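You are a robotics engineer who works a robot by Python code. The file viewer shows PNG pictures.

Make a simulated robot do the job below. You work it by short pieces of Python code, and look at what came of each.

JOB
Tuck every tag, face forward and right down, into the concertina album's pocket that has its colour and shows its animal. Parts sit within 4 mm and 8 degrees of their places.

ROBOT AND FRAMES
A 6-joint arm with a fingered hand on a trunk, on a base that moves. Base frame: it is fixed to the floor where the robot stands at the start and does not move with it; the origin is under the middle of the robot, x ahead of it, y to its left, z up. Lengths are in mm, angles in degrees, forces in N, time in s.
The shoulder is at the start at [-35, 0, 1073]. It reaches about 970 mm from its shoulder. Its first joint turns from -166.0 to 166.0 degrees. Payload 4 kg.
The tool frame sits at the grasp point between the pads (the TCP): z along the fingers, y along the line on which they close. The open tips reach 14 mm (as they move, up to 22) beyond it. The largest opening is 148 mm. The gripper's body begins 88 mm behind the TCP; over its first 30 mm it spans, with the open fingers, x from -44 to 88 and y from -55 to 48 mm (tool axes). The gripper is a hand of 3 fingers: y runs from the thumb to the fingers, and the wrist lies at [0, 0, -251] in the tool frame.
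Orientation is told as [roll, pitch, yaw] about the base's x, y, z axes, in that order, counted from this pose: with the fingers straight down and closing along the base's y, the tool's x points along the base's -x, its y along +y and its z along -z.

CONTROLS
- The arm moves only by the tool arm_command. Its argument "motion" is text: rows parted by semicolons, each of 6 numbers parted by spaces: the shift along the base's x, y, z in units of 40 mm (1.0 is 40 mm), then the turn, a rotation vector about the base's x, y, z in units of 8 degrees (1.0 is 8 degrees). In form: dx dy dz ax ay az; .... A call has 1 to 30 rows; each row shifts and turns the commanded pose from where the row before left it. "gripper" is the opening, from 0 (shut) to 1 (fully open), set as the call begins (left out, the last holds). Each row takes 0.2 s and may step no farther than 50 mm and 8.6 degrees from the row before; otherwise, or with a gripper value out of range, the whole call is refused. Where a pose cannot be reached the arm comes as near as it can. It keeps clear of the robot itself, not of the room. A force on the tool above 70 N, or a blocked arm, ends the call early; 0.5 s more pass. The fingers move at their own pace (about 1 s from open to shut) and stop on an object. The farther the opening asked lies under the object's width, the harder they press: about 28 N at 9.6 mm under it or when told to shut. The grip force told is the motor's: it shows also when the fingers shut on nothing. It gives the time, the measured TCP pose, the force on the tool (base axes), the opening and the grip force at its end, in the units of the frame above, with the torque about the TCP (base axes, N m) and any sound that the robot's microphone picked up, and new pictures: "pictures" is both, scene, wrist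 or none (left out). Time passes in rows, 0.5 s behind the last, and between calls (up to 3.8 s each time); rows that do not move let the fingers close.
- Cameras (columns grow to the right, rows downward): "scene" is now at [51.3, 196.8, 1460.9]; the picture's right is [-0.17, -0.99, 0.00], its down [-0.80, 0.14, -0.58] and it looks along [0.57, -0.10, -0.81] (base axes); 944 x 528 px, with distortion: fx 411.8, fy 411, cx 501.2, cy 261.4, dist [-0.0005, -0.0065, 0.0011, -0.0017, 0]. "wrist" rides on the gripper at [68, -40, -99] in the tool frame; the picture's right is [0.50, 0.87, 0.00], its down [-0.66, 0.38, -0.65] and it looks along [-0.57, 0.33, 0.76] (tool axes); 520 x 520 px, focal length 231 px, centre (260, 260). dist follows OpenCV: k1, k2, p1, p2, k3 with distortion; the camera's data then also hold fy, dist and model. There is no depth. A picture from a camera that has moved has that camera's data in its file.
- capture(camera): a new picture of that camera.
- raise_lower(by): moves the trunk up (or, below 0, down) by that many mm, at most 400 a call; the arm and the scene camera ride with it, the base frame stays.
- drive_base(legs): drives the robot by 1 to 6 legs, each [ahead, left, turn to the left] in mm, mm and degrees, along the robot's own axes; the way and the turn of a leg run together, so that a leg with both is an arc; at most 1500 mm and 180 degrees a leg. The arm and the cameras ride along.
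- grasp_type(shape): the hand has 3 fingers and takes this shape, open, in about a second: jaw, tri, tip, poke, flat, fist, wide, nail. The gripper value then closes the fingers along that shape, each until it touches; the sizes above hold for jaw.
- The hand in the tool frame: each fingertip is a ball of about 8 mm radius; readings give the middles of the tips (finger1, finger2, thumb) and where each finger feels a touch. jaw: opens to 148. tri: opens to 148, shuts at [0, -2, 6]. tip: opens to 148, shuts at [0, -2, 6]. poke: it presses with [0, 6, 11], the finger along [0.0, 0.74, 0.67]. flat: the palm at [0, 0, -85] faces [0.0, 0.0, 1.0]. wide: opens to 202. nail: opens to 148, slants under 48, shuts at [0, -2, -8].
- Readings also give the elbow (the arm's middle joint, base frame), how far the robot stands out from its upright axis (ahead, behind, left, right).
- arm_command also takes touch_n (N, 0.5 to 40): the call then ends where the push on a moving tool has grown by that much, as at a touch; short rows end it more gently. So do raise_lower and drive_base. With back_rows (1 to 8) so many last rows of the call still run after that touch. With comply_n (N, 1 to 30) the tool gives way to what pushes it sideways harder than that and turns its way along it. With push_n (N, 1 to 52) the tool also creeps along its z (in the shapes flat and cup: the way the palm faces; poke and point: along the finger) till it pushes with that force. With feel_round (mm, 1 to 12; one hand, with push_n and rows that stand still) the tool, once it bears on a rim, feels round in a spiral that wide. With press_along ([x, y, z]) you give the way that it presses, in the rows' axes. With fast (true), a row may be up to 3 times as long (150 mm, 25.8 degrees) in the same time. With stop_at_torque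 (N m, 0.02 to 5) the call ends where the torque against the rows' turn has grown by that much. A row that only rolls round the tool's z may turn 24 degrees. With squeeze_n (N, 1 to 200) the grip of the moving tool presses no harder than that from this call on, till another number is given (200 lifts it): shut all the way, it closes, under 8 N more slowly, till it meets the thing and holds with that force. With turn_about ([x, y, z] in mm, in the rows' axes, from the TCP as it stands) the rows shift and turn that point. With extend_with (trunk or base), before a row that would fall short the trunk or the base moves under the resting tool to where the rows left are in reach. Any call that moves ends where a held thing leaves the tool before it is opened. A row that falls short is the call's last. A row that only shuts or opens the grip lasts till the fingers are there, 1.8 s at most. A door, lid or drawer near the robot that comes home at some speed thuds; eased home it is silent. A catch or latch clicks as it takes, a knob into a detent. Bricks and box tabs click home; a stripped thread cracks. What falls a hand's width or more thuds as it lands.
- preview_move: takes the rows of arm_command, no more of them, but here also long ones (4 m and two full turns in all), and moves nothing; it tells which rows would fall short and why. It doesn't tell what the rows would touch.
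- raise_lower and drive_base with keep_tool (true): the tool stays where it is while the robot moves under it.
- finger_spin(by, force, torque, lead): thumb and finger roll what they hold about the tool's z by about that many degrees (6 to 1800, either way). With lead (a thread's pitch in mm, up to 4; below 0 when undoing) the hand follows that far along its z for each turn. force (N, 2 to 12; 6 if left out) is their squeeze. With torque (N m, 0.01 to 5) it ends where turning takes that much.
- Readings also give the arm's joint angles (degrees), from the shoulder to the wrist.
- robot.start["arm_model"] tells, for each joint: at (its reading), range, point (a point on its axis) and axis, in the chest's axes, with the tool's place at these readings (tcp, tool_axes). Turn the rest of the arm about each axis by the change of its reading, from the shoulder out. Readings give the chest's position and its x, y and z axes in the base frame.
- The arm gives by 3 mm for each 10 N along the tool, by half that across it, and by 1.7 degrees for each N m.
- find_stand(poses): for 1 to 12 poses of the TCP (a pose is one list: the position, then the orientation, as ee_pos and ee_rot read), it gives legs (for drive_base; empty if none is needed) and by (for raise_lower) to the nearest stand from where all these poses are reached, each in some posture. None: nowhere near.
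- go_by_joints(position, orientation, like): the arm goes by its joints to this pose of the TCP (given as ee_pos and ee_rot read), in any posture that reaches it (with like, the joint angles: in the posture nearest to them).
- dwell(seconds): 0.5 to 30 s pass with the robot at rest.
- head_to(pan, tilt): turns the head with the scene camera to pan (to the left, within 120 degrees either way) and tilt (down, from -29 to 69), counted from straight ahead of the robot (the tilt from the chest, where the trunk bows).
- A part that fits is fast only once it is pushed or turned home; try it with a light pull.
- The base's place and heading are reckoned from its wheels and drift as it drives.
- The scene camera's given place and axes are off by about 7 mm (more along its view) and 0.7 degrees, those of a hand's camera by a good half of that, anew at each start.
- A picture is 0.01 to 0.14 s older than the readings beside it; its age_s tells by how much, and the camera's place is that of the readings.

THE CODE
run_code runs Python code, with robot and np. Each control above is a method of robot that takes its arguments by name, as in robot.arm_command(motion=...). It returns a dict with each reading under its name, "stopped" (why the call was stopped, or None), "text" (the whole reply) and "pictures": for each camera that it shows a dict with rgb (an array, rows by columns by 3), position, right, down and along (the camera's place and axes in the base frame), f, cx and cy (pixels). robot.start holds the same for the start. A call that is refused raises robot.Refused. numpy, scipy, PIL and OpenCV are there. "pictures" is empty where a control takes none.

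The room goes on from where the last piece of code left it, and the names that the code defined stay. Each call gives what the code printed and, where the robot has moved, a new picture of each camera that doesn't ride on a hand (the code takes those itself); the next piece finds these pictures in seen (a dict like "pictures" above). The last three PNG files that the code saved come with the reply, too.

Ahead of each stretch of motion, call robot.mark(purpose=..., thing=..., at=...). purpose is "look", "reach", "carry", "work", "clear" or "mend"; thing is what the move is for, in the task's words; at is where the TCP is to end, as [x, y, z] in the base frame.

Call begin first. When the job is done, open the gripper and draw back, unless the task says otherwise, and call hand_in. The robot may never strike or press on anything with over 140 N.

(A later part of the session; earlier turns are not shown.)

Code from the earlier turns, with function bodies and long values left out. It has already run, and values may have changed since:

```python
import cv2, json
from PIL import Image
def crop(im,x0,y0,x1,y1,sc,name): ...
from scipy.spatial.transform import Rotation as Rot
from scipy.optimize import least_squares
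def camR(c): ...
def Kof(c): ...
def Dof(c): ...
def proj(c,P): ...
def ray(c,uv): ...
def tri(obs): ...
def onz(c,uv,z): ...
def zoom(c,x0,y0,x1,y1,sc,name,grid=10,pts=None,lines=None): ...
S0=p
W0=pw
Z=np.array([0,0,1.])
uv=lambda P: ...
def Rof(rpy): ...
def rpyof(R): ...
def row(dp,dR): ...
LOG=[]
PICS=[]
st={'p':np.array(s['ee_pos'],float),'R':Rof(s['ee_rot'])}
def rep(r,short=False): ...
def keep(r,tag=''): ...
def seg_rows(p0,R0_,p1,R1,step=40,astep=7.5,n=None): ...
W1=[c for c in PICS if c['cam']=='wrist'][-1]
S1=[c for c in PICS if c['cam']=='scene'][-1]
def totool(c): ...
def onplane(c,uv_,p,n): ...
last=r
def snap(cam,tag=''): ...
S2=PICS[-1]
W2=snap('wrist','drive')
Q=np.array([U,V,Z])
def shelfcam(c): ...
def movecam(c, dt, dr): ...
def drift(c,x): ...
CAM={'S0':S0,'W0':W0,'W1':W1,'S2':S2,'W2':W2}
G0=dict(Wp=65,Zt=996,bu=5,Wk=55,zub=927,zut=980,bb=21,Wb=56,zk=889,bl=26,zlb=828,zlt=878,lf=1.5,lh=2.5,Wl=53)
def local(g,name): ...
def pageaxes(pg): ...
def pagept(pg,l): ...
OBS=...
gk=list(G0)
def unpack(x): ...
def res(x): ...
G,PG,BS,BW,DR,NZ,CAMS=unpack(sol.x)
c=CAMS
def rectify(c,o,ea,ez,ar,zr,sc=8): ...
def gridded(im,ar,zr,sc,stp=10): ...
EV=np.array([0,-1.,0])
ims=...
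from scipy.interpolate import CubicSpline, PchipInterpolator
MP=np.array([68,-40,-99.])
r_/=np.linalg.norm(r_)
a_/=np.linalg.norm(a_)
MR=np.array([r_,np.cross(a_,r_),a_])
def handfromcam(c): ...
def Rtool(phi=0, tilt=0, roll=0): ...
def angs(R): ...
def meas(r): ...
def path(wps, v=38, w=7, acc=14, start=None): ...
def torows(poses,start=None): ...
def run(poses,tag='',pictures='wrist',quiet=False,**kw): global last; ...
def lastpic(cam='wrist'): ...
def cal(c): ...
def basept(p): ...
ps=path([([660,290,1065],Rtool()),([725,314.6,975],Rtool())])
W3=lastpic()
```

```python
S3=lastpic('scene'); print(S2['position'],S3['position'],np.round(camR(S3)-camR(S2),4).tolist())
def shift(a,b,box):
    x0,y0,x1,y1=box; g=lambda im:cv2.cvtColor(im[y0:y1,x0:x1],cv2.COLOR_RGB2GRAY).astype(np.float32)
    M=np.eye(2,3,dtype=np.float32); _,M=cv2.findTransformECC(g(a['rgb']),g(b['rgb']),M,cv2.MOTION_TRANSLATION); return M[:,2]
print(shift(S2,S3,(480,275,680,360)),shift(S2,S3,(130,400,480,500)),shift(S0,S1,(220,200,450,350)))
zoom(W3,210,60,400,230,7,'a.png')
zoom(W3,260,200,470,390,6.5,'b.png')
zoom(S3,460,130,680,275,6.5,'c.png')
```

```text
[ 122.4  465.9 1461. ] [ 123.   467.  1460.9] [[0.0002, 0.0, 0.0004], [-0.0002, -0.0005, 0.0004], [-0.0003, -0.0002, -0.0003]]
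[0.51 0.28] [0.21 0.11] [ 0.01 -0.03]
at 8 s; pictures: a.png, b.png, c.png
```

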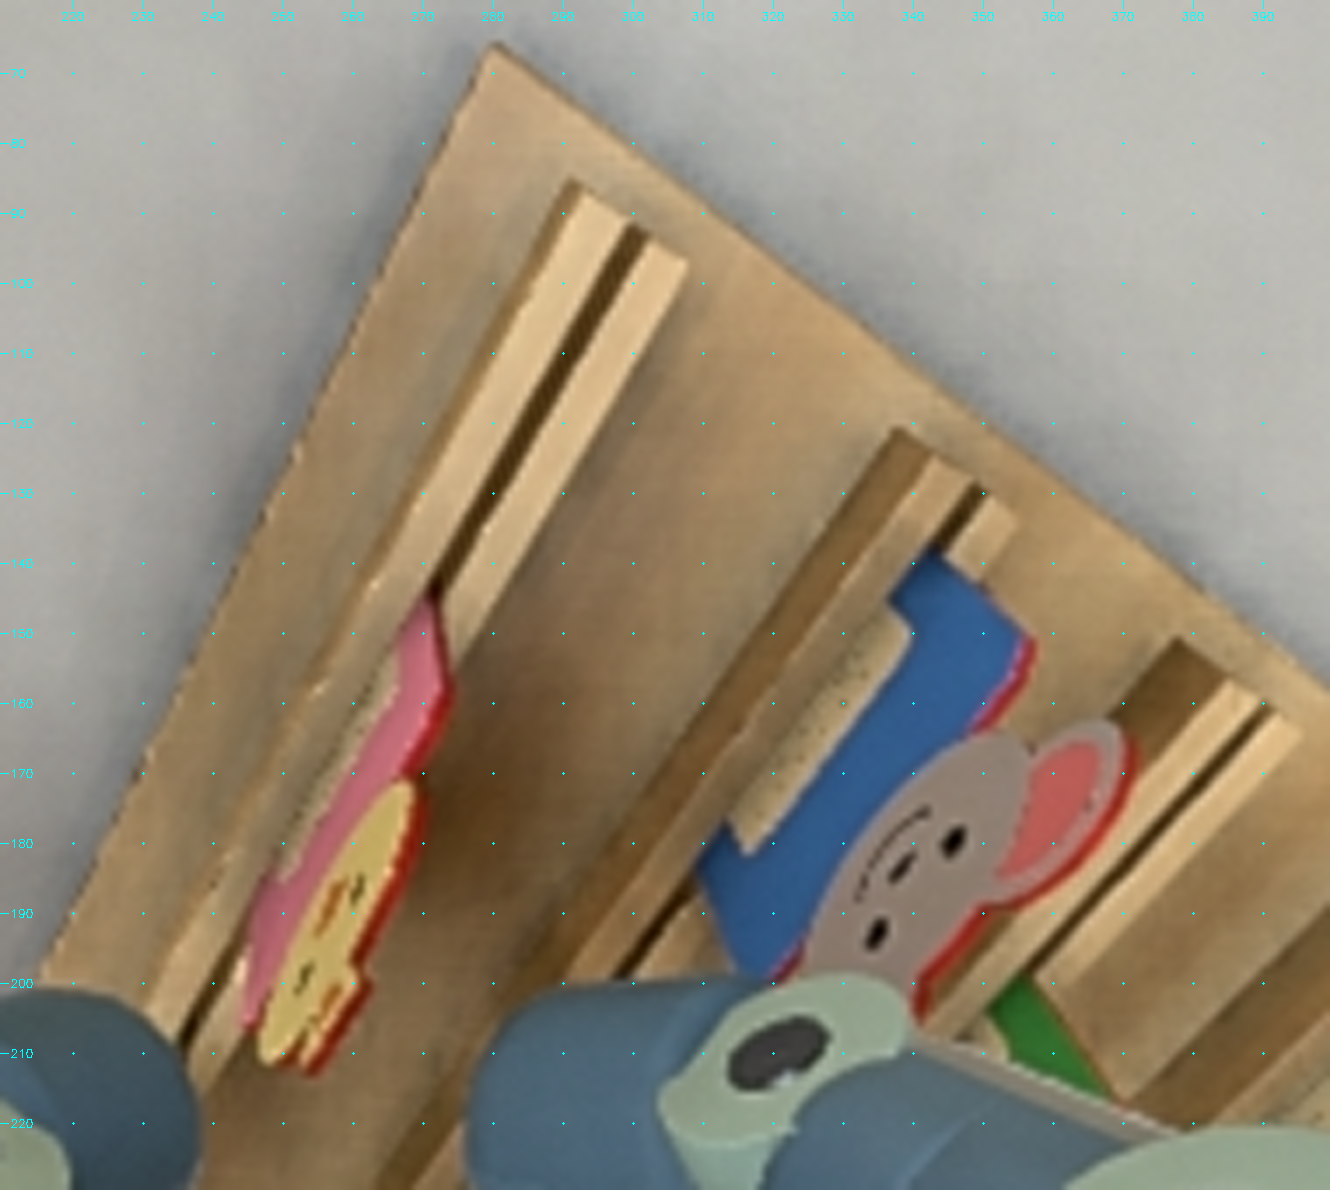

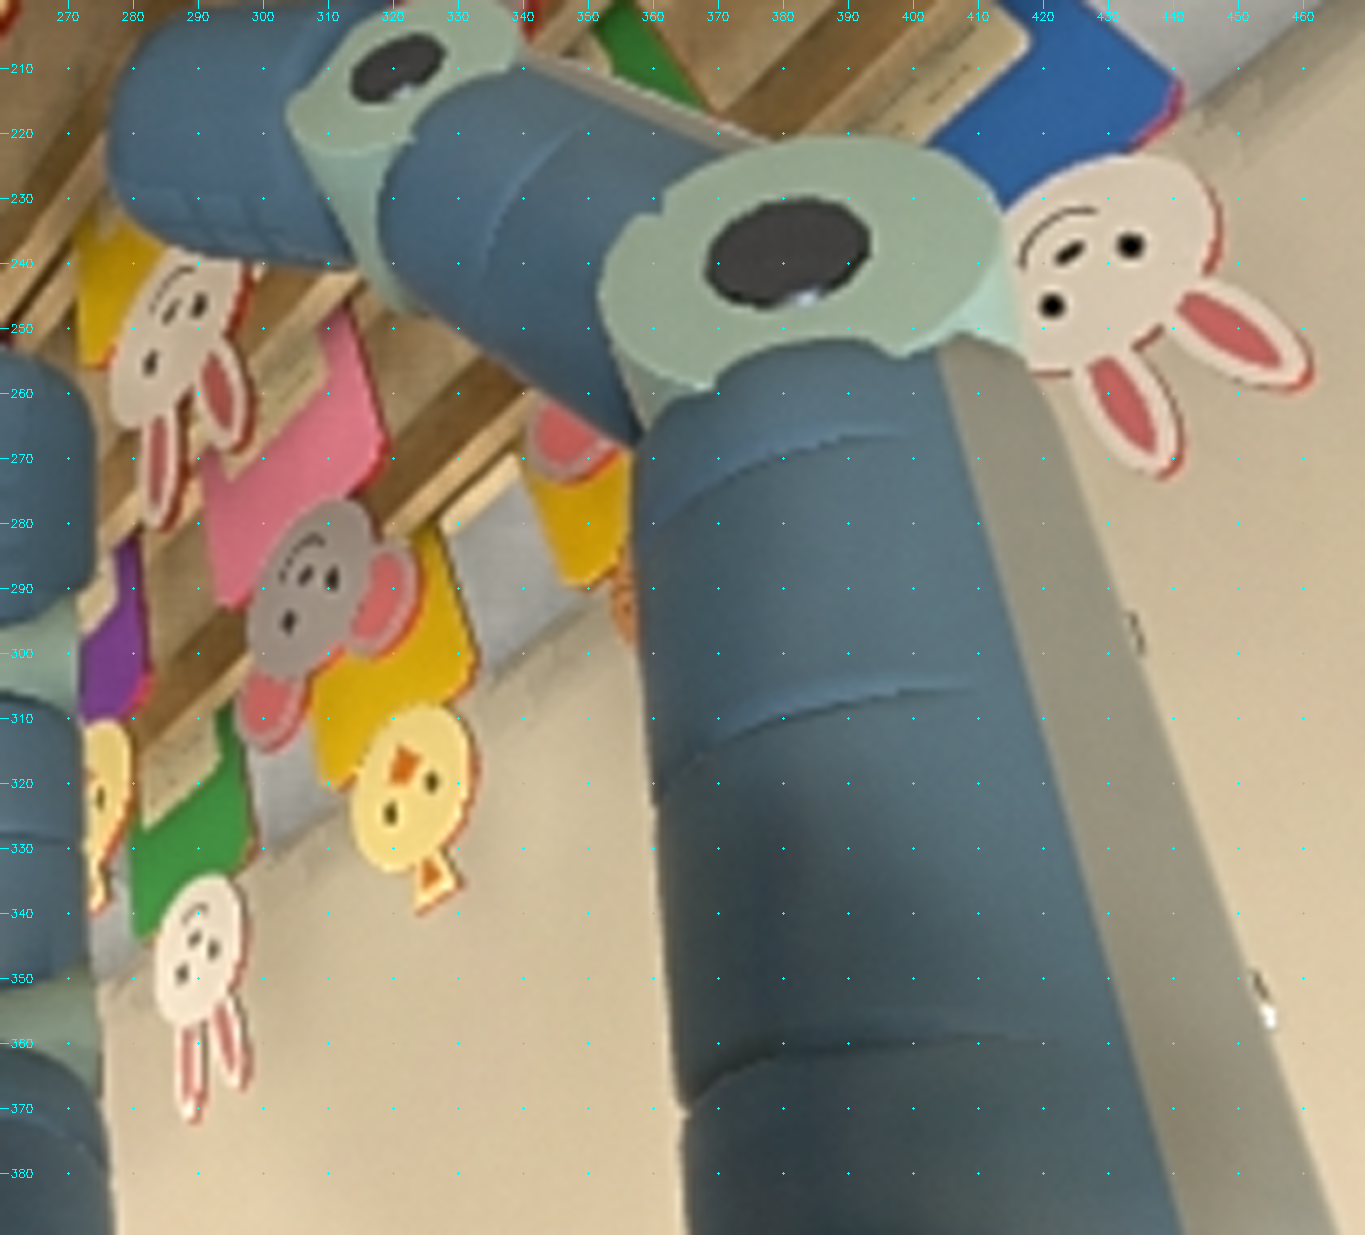

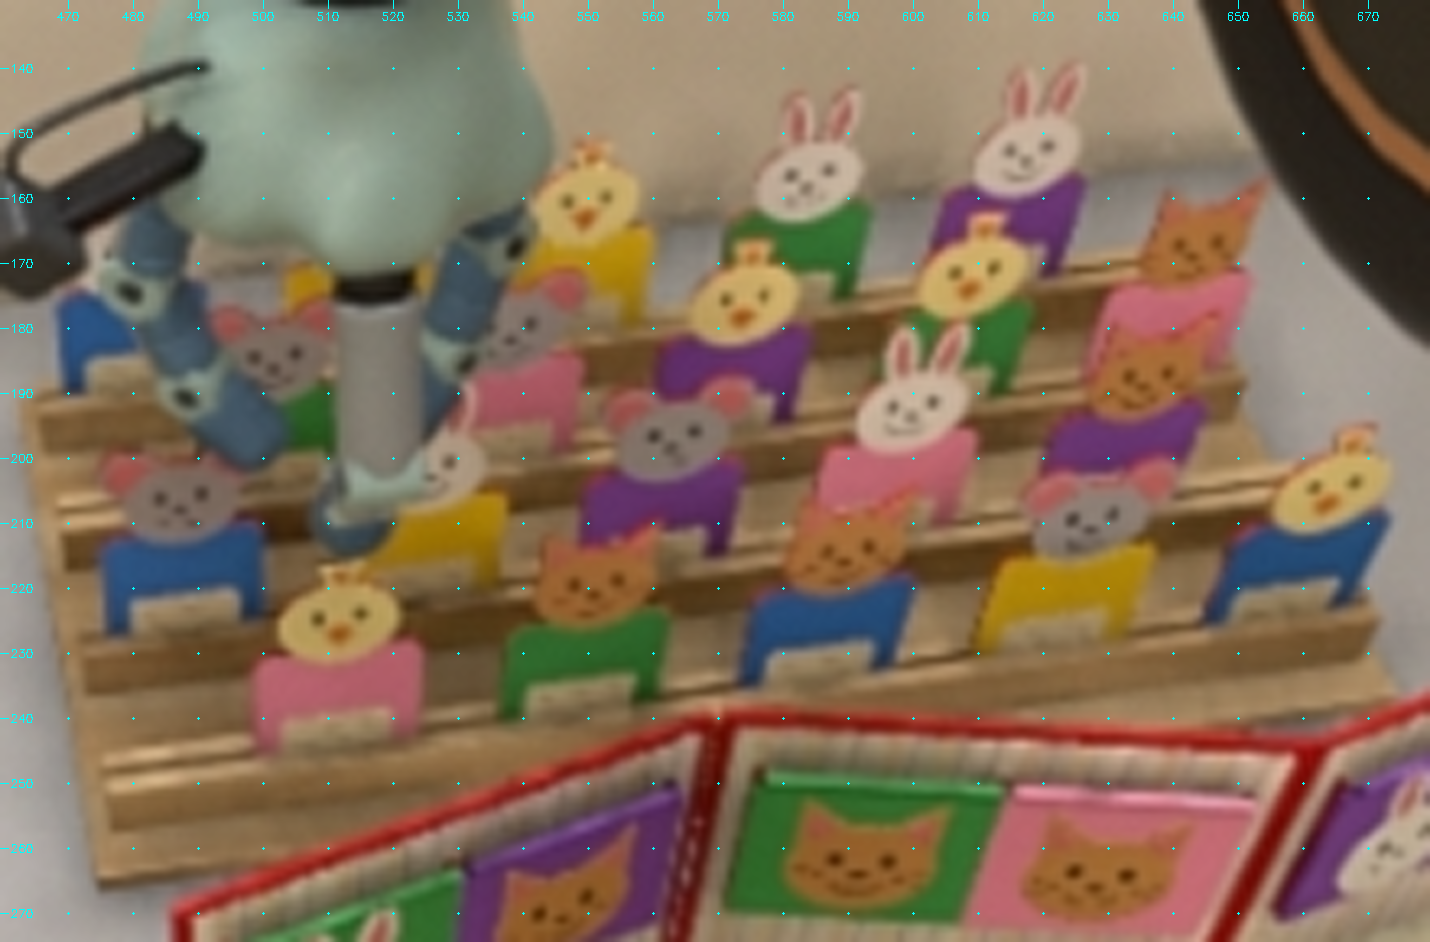

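```python
def blob(c,uv_,rad=2.2,dark=True):
    g=cv2.cvtColor(c['rgb'],cv2.COLOR_RGB2GRAY).astype(np.float32); g=cv2.GaussianBlur(g,(0,0),0.7)
    u,v=uv_; n=int(np.ceil(rad))+2; x0,y0=int(round(u))-n,int(round(v))-n
    if x0<0 or y0<0 or x0+2*n+1>g.shape[1] or y0+2*n+1>g.shape[0]: return None
    z=cv2.resize(g[y0:y0+2*n+1,x0:x0+2*n+1],None,fx=10,fy=10,interpolation=cv2.INTER_CUBIC)
    yy,xx=np.mgrid[:z.shape[0],:z.shape[1]]; X=x0+(xx+.5)/10-.5; Y=y0+(yy+.5)/10-.5
    m=np.hypot(X-u,Y-v)<rad; zz=np.where(m,z,1e9); i=np.unravel_index(zz.argmin(),z.shape)
    if np.hypot(X[i]-u,Y[i]-v)>rad-.15: return None
    lo=z[i]; hi=np.percentile(z,70); w=np.clip(lo+.35*(hi-lo)-z,0,None)*(np.hypot(X-X[i],Y-Y[i])<rad)
    if hi-lo<15: return None
    return np.array([(w*X).sum()/w.sum(),(w*Y).sum()/w.sum()])
ROWS=[['pink chick','green cat','blue cat','yellow mouse','blue chick'],['blue mouse','yellow rabbit','purple mouse','pink rabbit','purple cat'],['green mouse','pink mouse','purple chick','green chick','pink cat'],['blue rabbit','yellow cat','yellow chick','green rabbit','purple rabbit']]
TN=[n for R_ in ROWS for n in R_]
TG={}
for i,R_ in enumerate(ROWS):
    for j,n in enumerate(R_): TG[n]=np.array([[728.8,783,837.5,890][i],[314.6,351.4,315,351.7][i]-73.3*j])
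CAM.update({'W3':W3,'S3':S3}); ck=list(CAM)
for k in ('W3','S3'): CAMS[k]=cal(CAM[k])
def eyes(t,ze=897,es=6.05): return np.array([[t[0],t[1]+es,ze],[t[0],t[1]-es,ze]])
vis={'S0':TN,'S3':[n for n in TN if n not in('blue rabbit','yellow cat','yellow rabbit','pink mouse')],
 'S2':['blue rabbit','yellow cat','yellow chick','green mouse','pink mouse','blue mouse','yellow rabbit','purple mouse','pink chick','green cat','purple cat'],
 'W2':['pink chick','green cat','blue mouse','yellow rabbit','green mouse','blue rabbit','yellow cat','yellow mouse','blue chick','purple cat','pink cat'],
 'W3':['pink chick','blue mouse','yellow rabbit','pink mouse','blue rabbit','yellow chick','green rabbit']}
for k,nm,box in [('S0','a.png',(225,115,450,240)),('S3','b.png',(460,130,680,250)),('W3','c.png',(240,170,470,390))]:
    pts=np.vstack([proj(CAMS[k],eyes(TG[n])) for n in vis[k]]); zoom(CAM[k],*box,6,nm,grid=0,pts=pts)
```

```text
at 8 s; pictures: a.png, b.png, c.png
```

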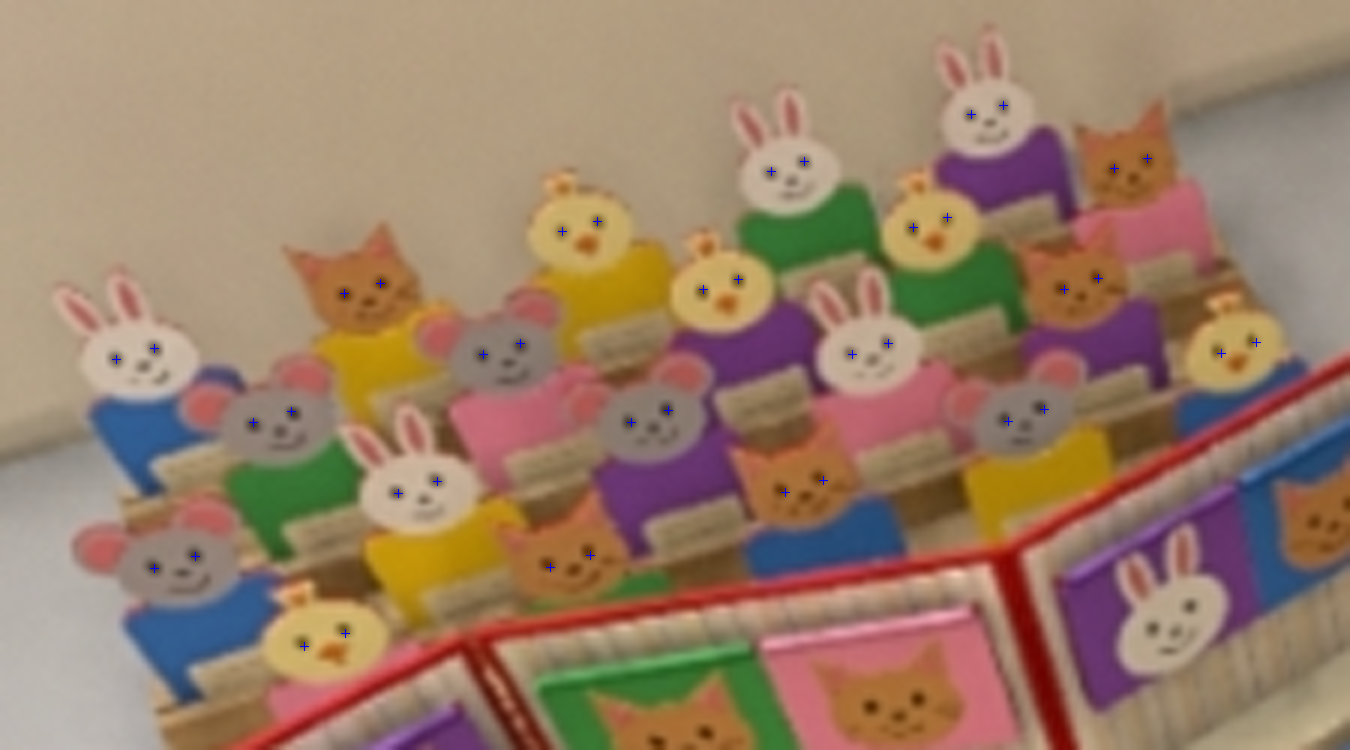

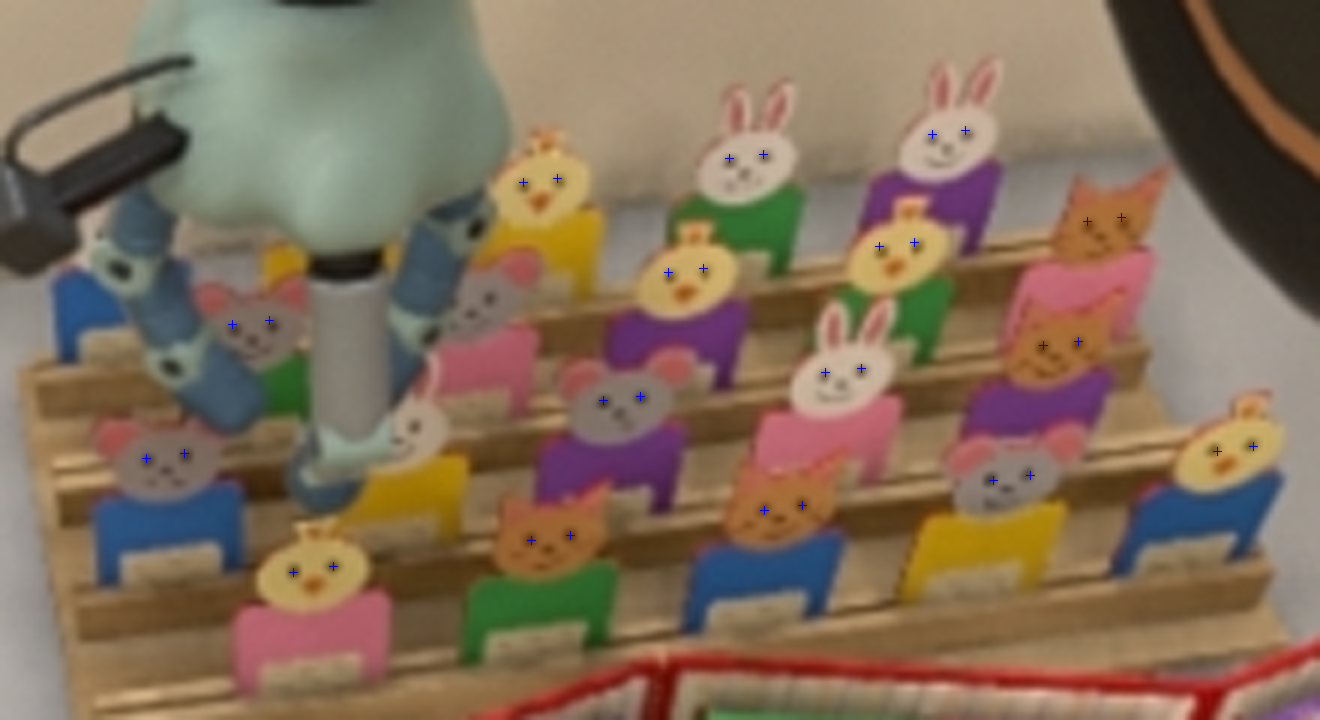

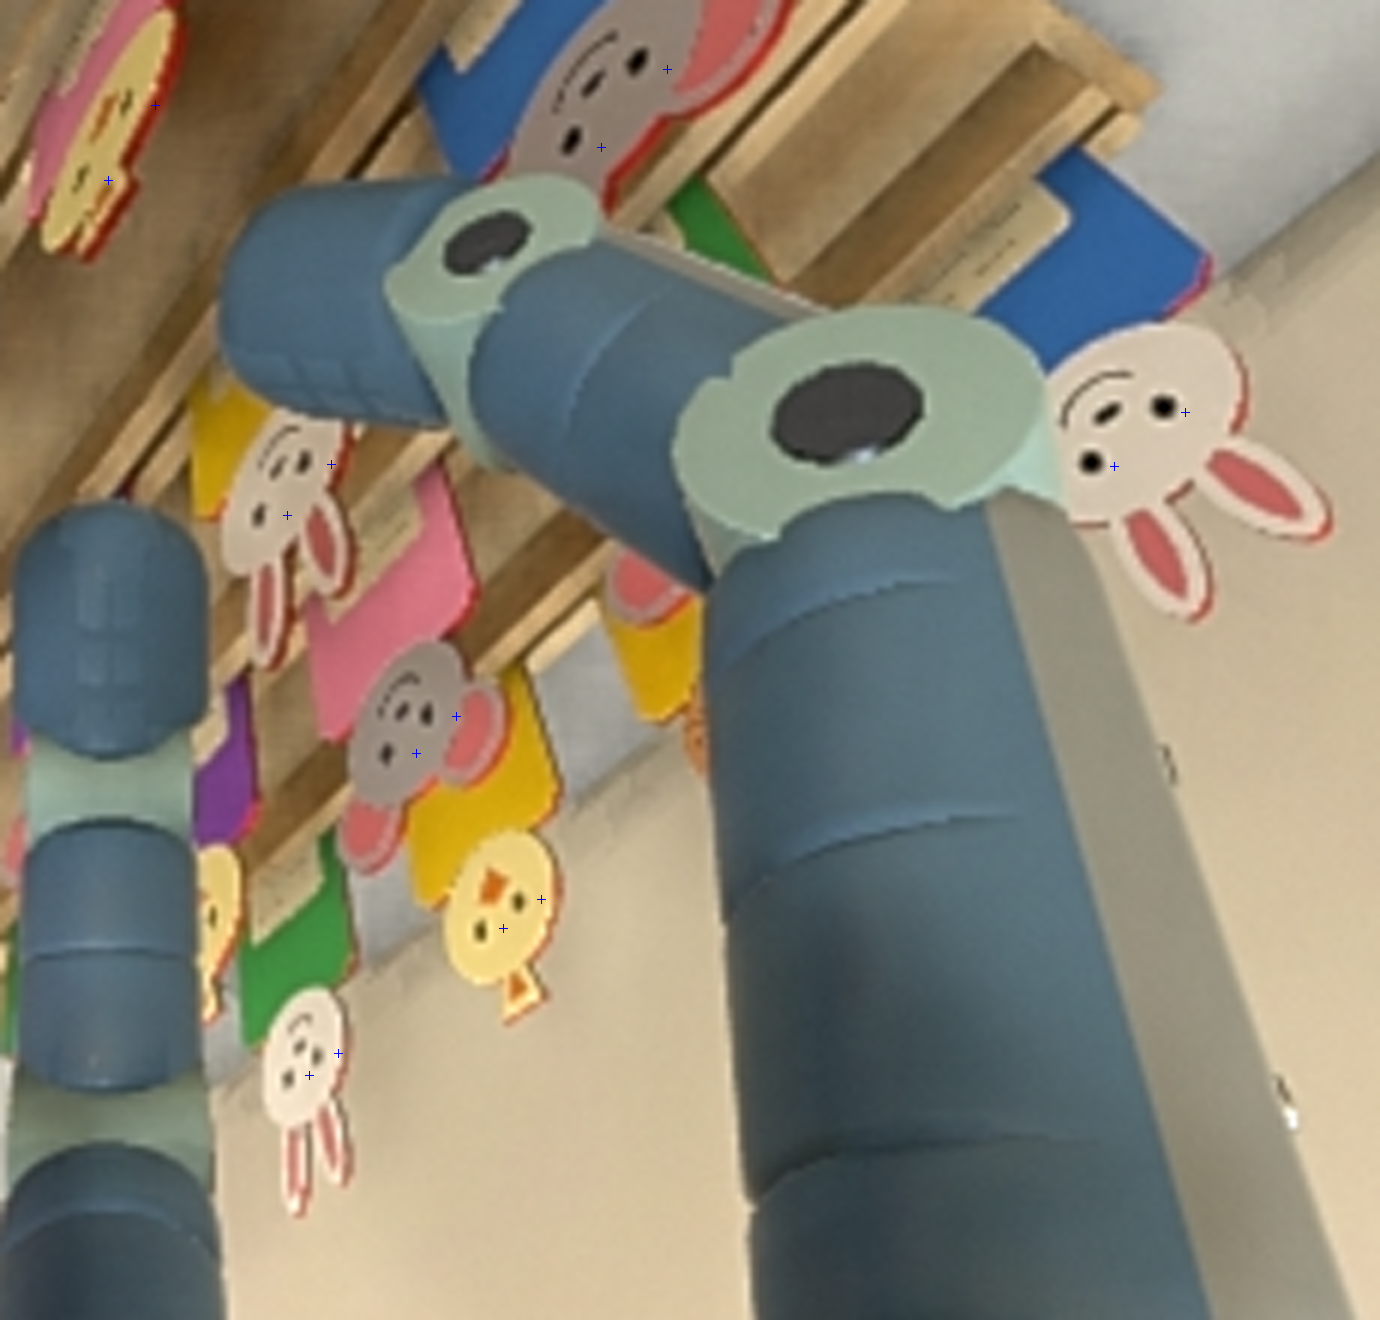

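```python
EOBS=[]
for k in vis:
    for n in vis[k]:
        pr=proj(CAMS[k],eyes(TG[n]))
        if k=='W3': pr=pr+[-4.4,-0.3]
        for j in (0,1):
            b=blob(CAM[k],pr[j],rad=2.6 if k=='W3' else 1.9)
            if b is not None: EOBS.append((k,n,j,b))
print(len(EOBS),[(n,j,b) for k,n,j,b in EOBS if k=='W3'])
FREE=[('W3','rackFL',280.3,65.5),('W2','rackFL',427,97.7),('S2','rackFL',474,264.5),('S3','rackFL',474.5,264.8),
 ('W3','r0',299.3,91.7),('W2','r0',441,114.2),('W3','r0f',292.5,86),('W2','r0f',438.7,110.7),('S3','r0f',476.3,249.5),('W3','r0b',307.8,97),('W2','r0b',445.3,117.3),
 ('W3','r1b',337.5,120.5),('W2','r1b',453,129.8),('S3','r1b',473,236.7),
 ('W3','rackFR',159.7,318.5),('W2','rackFR',274.7,273.7),('W3','boardFL2',0,0)][:-1]
FN=sorted(set(f[1] for f in FREE)); FP={n:tri([(CAMS[k],(u,v)) for k,m,u,v in FREE if m==n])[0] for n in FN}
def camset(bs,bw,dr,nz):
    cams={}
    for j,k in enumerate(ck):
        b=(bs if k[0]=='S' else bw)+nz[j]; c=movecam(shelfcam(CAM[k]),b[:3],b[3:])
        cams[k]=drift(c,dr) if k in('S0','W0','W1') else c
    return cams
def unpack2(x):
    i=0
    def take(n):
        nonlocal i; i+=n; return x[i-n:i]
    g=dict(zip(gk,take(len(gk)))); pg=take(15).reshape(5,3); bs=take(6); bw=take(6); dr=take(3); tg=dict(zip(TN,take(40).reshape(20,2))); ze,es=take(2); fp=dict(zip(FN,take(3*len(FN)).reshape(-1,3))); nz=take(6*len(ck)).reshape(-1,6)
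    return g,pg,bs,bw,dr,tg,ze,es,fp,nz
def res2(x):
    g,pg,bs,bw,dr,tg,ze,es,fp,nz=unpack2(x); cams=camset(bs,bw,dr,nz); out=[]
    for k in ck:
        P=[pagept(pg[i],local(g,n)) for c,i,n,u,v in OBS if c==k]+[eyes(tg[n],ze,es)[j] for c,n,j,b in EOBS if c==k]+[fp[n] for c,n,u,v in FREE if c==k]
        q=[(u,v) for c,i,n,u,v in OBS if c==k]+[b for c,n,j,b in EOBS if c==k]+[(u,v) for c,n,u,v in FREE if c==k]
        w=[.5 for o in OBS if o[0]==k]+[.2 for o in EOBS if o[0]==k]+[.5 for o in FREE if o[0]==k]
        if P: out.append(((proj(cams[k],P)-np.array(q))/np.array(w)[:,None]).ravel())
    return np.r_[np.concatenate(out),bs/[4,4,6,.5,.5,.5],bw/[2.5,2.5,3,.3,.3,.3],dr/[5,5,.5],(nz/[.25,.25,.25,.04,.04,.04]).ravel(),(np.array([g[k]-G0[k] for k in gk]))/10]
x0=np.r_[[G[k] for k in gk],PG.ravel(),BS,BW,DR,np.ravel([TG[n] for n in TN]),897,6.05,np.ravel([FP[n] for n in FN]),np.zeros(6*len(ck))]
sol=least_squares(res2,x0,loss='soft_l1',f_scale=2)
G,PG,BS,BW,DR,TG,ZE,ES,FP,NZ=unpack2(sol.x); CAMS=camset(BS,BW,DR,NZ)
print({k:round(float(v),1) for k,v in G.items()}); print(PG); print('bs',BS,'bw',BW,'dr',DR,'ze',ZE,ES); print(NZ); print(FP)
for R_ in ROWS: print([(n,TG[n]) for n in R_])
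for k in ck:
    e=[proj(CAMS[k],eyes(TG[n],ZE,ES)[j])[0]-b for c,n,j,b in EOBS if c==k]
    if e: print(k,len(e),np.sqrt(np.mean(np.square(e))),np.abs(e).max())
cov=np.linalg.inv(sol.jac.T@sol.jac); sd=unpack2(np.sqrt(np.diag(cov))); print('sd',sd[1:5],sd[5]['pink chick'],sd[6])
```

```text
129 [('pink chick', 0, array([260.35, 186.72])), ('pink chick', 1, array([253.12, 198.83])), ('blue mouse', 0, array([345.76, 179.75])), ('blue mouse', 1, array([334.84, 192.93])), ('yellow rabbit', 0, array([290.19, 246.61])), ('yellow rabbit', 1, array([282.7 , 255.46])), ('pink mouse', 0, array([310.66, 288.65])), ('pink mouse', 1, array([303.94, 295.14])), ('blue rabbit', 0, array([433.46, 237.36])), ('blue rabbit', 1, array([421.41, 246.6 ])), ('yellow chick', 0, array([325.96, 319.85])), ('yellow chick', 1, array([319.62, 324.74])), ('green rabbit', 0, array([292.36, 345.61])), ('green rabbit', 1, array([287.59, 349.35]))]
{'Wp': 63.6, 'Zt': 1002.6, 'bu': 4.6, 'Wk': 54.8, 'zub': 936.6, 'zut': 980.7, 'bb': 21.2, 'Wb': 55.1, 'zk': 895.9, 'bl': 27.3, 'zlb': 838.0, 'zlt': 882.1, 'lf': 1.5, 'lh': 7.3, 'Wl': 54.1}
[[ 578.86  318.34   14.59]
 [ 579.89  193.25  -13.61]
 [ 581.21   67.71   15.15]
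 [ 582.13  -57.17  -13.22]
 [ 583.89 -182.65   14.17]]
bs [ 2.18  1.15  7.56  0.38 -0.18 -0.01] bw [ 1.73  1.31  4.41  0.    0.11 -0.17] dr [-1.32 -3.53 -0.19] ze 901.1049015578412 5.989189063429797
[[-0.07 -0.03  0.01 -0.01 -0.04 -0.  ]
 [ 0.02  0.07 -0.06 -0.02  0.    0.01]
 [-0.09 -0.02  0.11 -0.01 -0.03 -0.01]
 [ 0.05  0.04  0.06  0.01  0.01  0.01]
 [ 0.02 -0.18 -0.02  0.04  0.03 -0.02]
 [ 0.06  0.14 -0.   -0.01 -0.    0.02]
 [ 0.02  0.   -0.06  0.    0.02 -0.  ]]
{'r0': array([724.02, 381.63, 844.57]), 'r0b': array([731.73, 382.24, 845.8 ]), 'r0f': array([716.79, 381.85, 847.73]), 'r1b': array([769.37, 382.05, 827.63]), 'rackFL': array([703.61, 387.93, 822.87]), 'rackFR': array([707.37,  -9.91, 824.44])}
[('pink chick', array([724.41, 314.3 ])), ('green cat', array([724.6 , 242.08])), ('blue cat', array([724.68, 170.  ])), ('yellow mouse', array([725.1 ,  98.01])), ('blue chick', array([725.37,  25.7 ]))]
[('blue mouse', array([776.39, 350.52])), ('yellow rabbit', array([776.69, 278.47])), ('purple mouse', array([776.98, 206.25])), ('pink rabbit', array([776.98, 134.25])), ('purple cat', array([777.31,  62.08]))]
[('green mouse', array([828.49, 314.62])), ('pink mouse', array([828.83, 242.69])), ('purple chick', array([829.14, 170.61])), ('green chick', array([829.08,  98.39])), ('pink cat', array([828.95,  26.23]))]
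[('blue rabbit', array([880.55, 351.02])), ('yellow cat', array([880.64, 278.83])), ('yellow chick', array([880.93, 206.85])), ('green rabbit', array([881.37, 134.8 ])), ('purple rabbit', array([881.43,  62.6 ]))]
S0 40 0.088147089362535 0.22275209267314722
S2 22 0.07150787841575734 0.19652615130883078
W2 21 0.07517073464464417 0.24602561293249892
W3 14 0.12099558633409502 0.33065392267704397
S3 32 0.08628141760226865 0.25406194932747894
sd (array([[0.6 , 0.56, 0.19],
       [0.63, 0.61, 0.23],
       [0.76, 0.76, 0.27],
       [0.91, 0.94, 0.26],
       [1.09, 1.18, 0.26]]), array([0.88, 1.69, 2.25, 0.08, 0.08, 0.09]), array([0.63, 1.65, 1.96, 0.06, 0.09, 0.09]), array([0.85, 0.92, 0.06])) [0.58 0.63] 2.537692221042025
at 8 s; pictures: none, as the robot has not moved
```

```python
def truepose(c=None): return handfromcam(shelfcam(c or lastpic()))
def offs():
    a,b=truepose(); return a-st['p'], b@st['R'].T
def comp(p,R):
    dp,dR=offs(); return np.array(p,float)-dp, dR.T@R
t=TG['pink chick']; tgt=np.array([t[0]+0.9+3.2,t[1],ZE+7.5]); Rg=Rtool(0.17)
ps=path([comp(tgt+[-0.8,0,38],Rg),comp(tgt,Rg)],v=25,acc=10)
print(np.array([a for a,b in ps]))
r=run(ps,'at pink chick')
W4=lastpic(); print(truepose()[0]-tgt)
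zoom(W4,170,130,350,310,7,'a.png',pts=proj(cal(W4),eyes(t,ZE,ES)))
```

```text
[[726.14 313.67 968.27]
 [728.11 312.15 952.96]
 [728.9  312.05 931.44]
 [729.13 312.05 916.79]
 [729.16 312.05 910.76]]
[at pink chick] t 9.3 n5 cmd [729.16 312.05 910.76] [0.25 0.05 0.07] read-cmd [-1.64  1.88 -0.96] [ 0.15 -0.15  0.03] F [-0.3  -0.33 -0.8 ] T [0.01 0.02 0.02] open 26.7 gf 0.0  
     cam-cmd [ 0.57  3.75 -1.57] [ 0.12 -0.14 -0.12] pic [6]
     fingertips: [[18.2, 9.5, 5.7], [-17.6, 10.1, 5.7], [0.1, -20.3, 5.3]]
     joint angles: [-9.8, 31.2, 0.0, 85.1, -2.1, 54.3, 10.7]
     robot x, y, heading: [124.7, 263.2, 16.3]
     chest position: [66.3, 245.5, 1077.0]
[1.22 1.5  0.59]
at 9 s; pictures: scene, a.png
```

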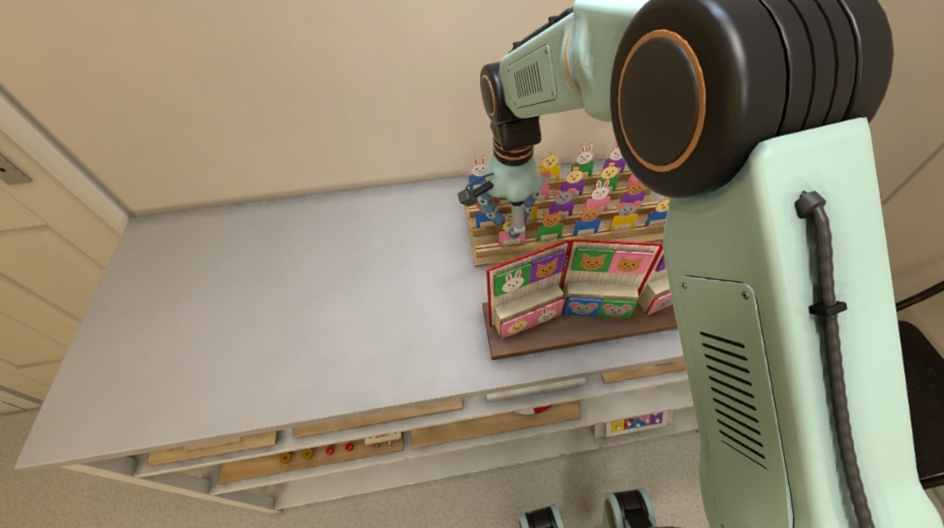

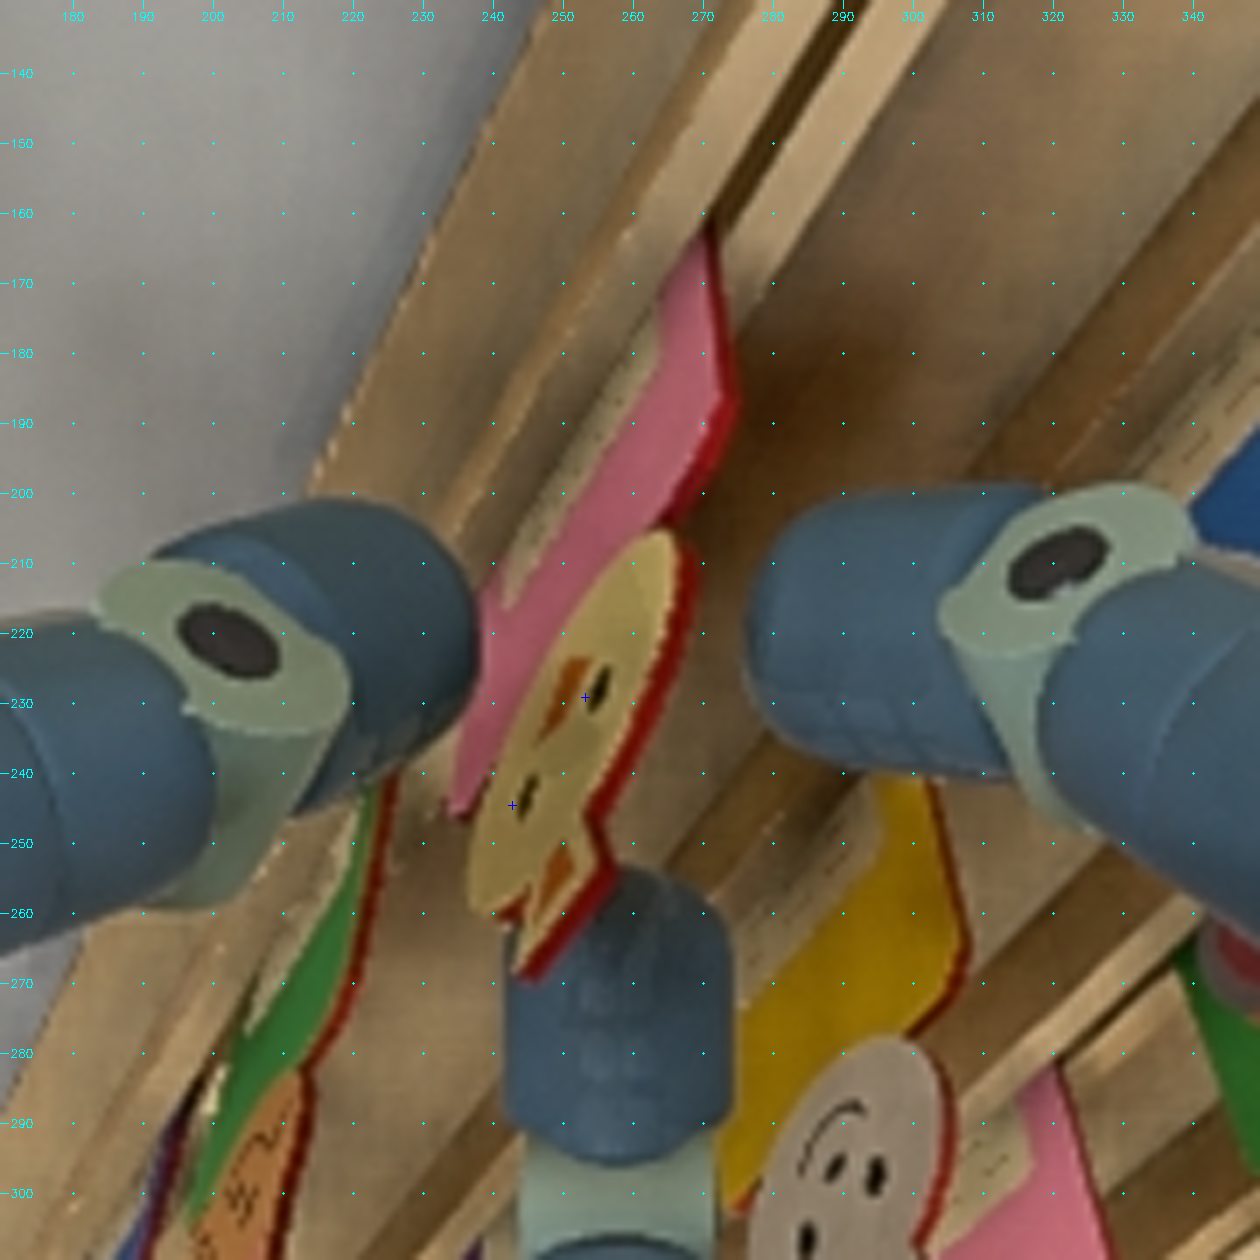

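```python
pts=np.vstack([proj(cal(W4),eyes(TG[n],ZE,ES)) for n in TN])
zoom(W4,150,150,520,480,3.6,'a.png',pts=pts,grid=0)
def fitcam(c,P,q,w,prior=(1.5,.15)):
    c0=cal(c)
    def f(x):
        cc=movecam(c0,x[:3],x[3:]); return np.r_[((proj(cc,P)-q)/np.array(w)[:,None]).ravel(),x[:3]/prior[0],x[3:]/prior[1]]
    s_=least_squares(f,np.zeros(6),loss='soft_l1',f_scale=2); return movecam(c0,s_.x[:3],s_.x[3:]),s_.x
P=[];q=[]
for n in ['pink chick','yellow rabbit','blue mouse','pink mouse','green rabbit','yellow chick','blue rabbit','green mouse','pink rabbit']:
    for j in (0,1):
        e=eyes(TG[n],ZE,ES)[j]; pr=proj(cal(W4),e)[0]; b=blob(W4,pr+[1.3,-.8],2.8)
        print(n,j,pr,None if b is None else b-pr)
        if b is not None: P.append(e);q.append(b)
cc,x=fitcam(W4,np.array(P),np.array(q),[.25]*len(P)); print(x,cc['position']-cal(W4)['position'],proj(cc,P)-np.array(q))
```

```text
pink chick 0 [253.17 229.19] [ 1.94 -0.95]
pink chick 1 [242.73 244.55] [ 1.98 -1.08]
yellow rabbit 0 [292.98 298.65] [ 1.71 -1.04]
yellow rabbit 1 [283.27 307.8 ] [ 1.6  -0.99]
blue mouse 0 [373.79 221.8 ] None
blue mouse 1 [356.72 237.94] None
pink mouse 0 [317.69 341.85] [ 1.31 -0.75]
pink mouse 1 [308.94 347.92] [ 1.2  -0.84]
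green rabbit 0 [293.26 394.23] [ 0.85 -0.57]
green rabbit 1 [287.5  397.38] [ 0.92 -0.4 ]
yellow chick 0 [334.5  371.38] [ 1.22 -0.53]
yellow chick 1 [326.64 375.69] [ 1.14 -0.71]
blue rabbit 0 [482.54 289.83] [ 2.03 -1.3 ]
blue rabbit 1 [464.55 299.72] [ 1.98 -1.08]
green mouse 0 [385.57 294.37] None
green mouse 1 [371.89 303.87] None
pink rabbit 0 [212.24 375.09] [ 1.07 -0.84]
pink rabbit 1 [207.88 379.19] [ 1.12 -0.61]
[-1.05  0.55  0.21 -0.04 -0.01  0.03] [-0.62 -1.01  0.2 ] [[ 0.06 -0.3 ]
 [-0.09 -0.08]
 [-0.08  0.11]
 [-0.04  0.1 ]
 [ 0.07 -0.03]
 [ 0.13  0.09]
 [ 0.18 -0.03]
 [ 0.08 -0.2 ]
 [-0.02 -0.15]
 [ 0.02  0.03]
 [-0.05  0.22]
 [-0.11  0.06]
 [ 0.03  0.22]
 [-0.04  0.  ]]
at 9 s; pictures: a.png
```

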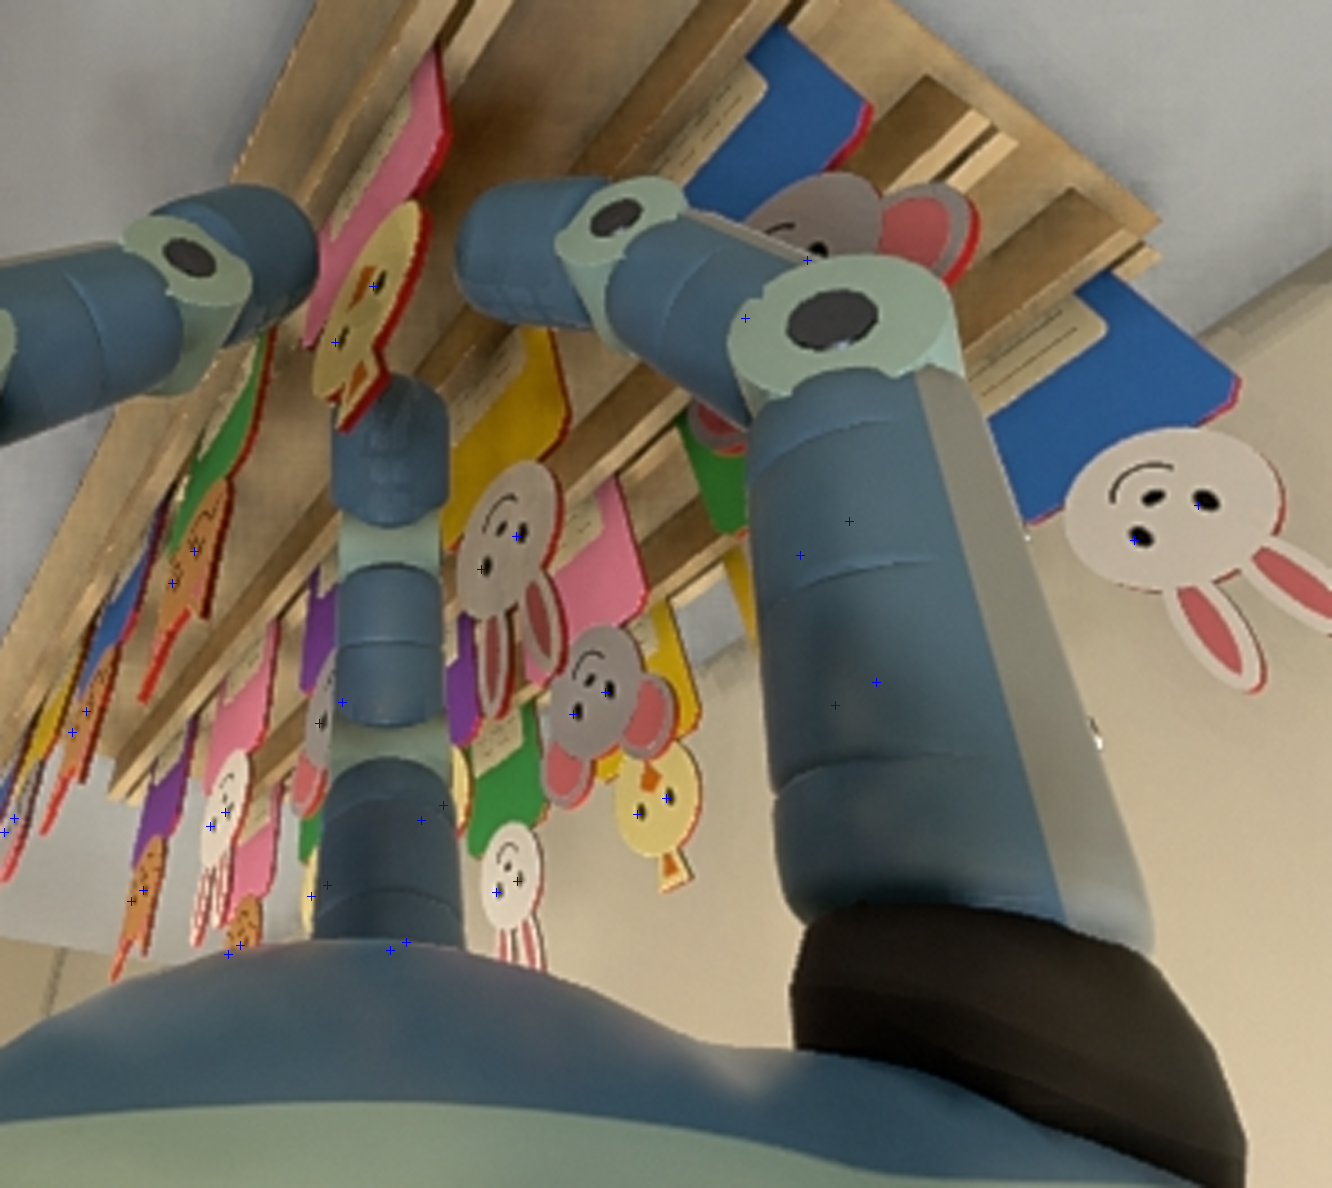

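```python
W4b=snap('wrist','at pink chick again')
print(W4['position'],W4b['position'],W4['age_s'],W4b['age_s'],np.round(camR(W4b)-camR(W4),4).tolist())
print(shift(W4,W4b,(280,120,400,190)),shift(W4,W4b,(280,280,350,400)))
r=run([(st['p'],st['R'])]*1,'pinch pink chick',gripper=0.0,squeeze_n=6)
W5=lastpic()
zoom(W5,170,130,350,310,7,'a.png',pts=proj(cal(W5),eyes(t,ZE,ES)))
```

```text
[ 557.   558.8 1008.2] [ 557.   558.8 1008.2] 0.042 0.042 [[0.0, 0.0, 0.0], [0.0, 0.0, 0.0], [0.0, 0.0, 0.0]]
[0.   0.01] [ 0. -0.]
[pinch pink chick] t 10.8 n1 cmd [729.16 312.05 910.76] [0.25 0.05 0.07] read-cmd [-1.57  1.76 -0.76] [ 0.15 -0.15  0.03] F [ 0.22  0.04 -0.3 ] T [0.01 0.01 0.  ] open 3.4 gf 6.1  
     cam-cmd [ 0.6   3.68 -1.36] [ 0.13 -0.12 -0.11] pic [8]
     mean force: [-0.02, 0.02, 0.3]
     fingertips: [[5.4, 4.0, 6.5], [-7.2, 3.9, 5.7], [-0.8, -9.7, 6.0]]
     touch: [[3.3, 0.6, 6.2], [-3.7, 0.4, 5.7], [0.7, -4.3, 5.7]]
     joint angles: [-9.8, 31.2, 0.0, 85.1, -2.1, 54.3, 10.7]
     robot x, y, heading: [124.7, 263.2, 16.3]
     chest position: [66.4, 245.5, 1077.0]
at 11 s; pictures: scene, a.png
```

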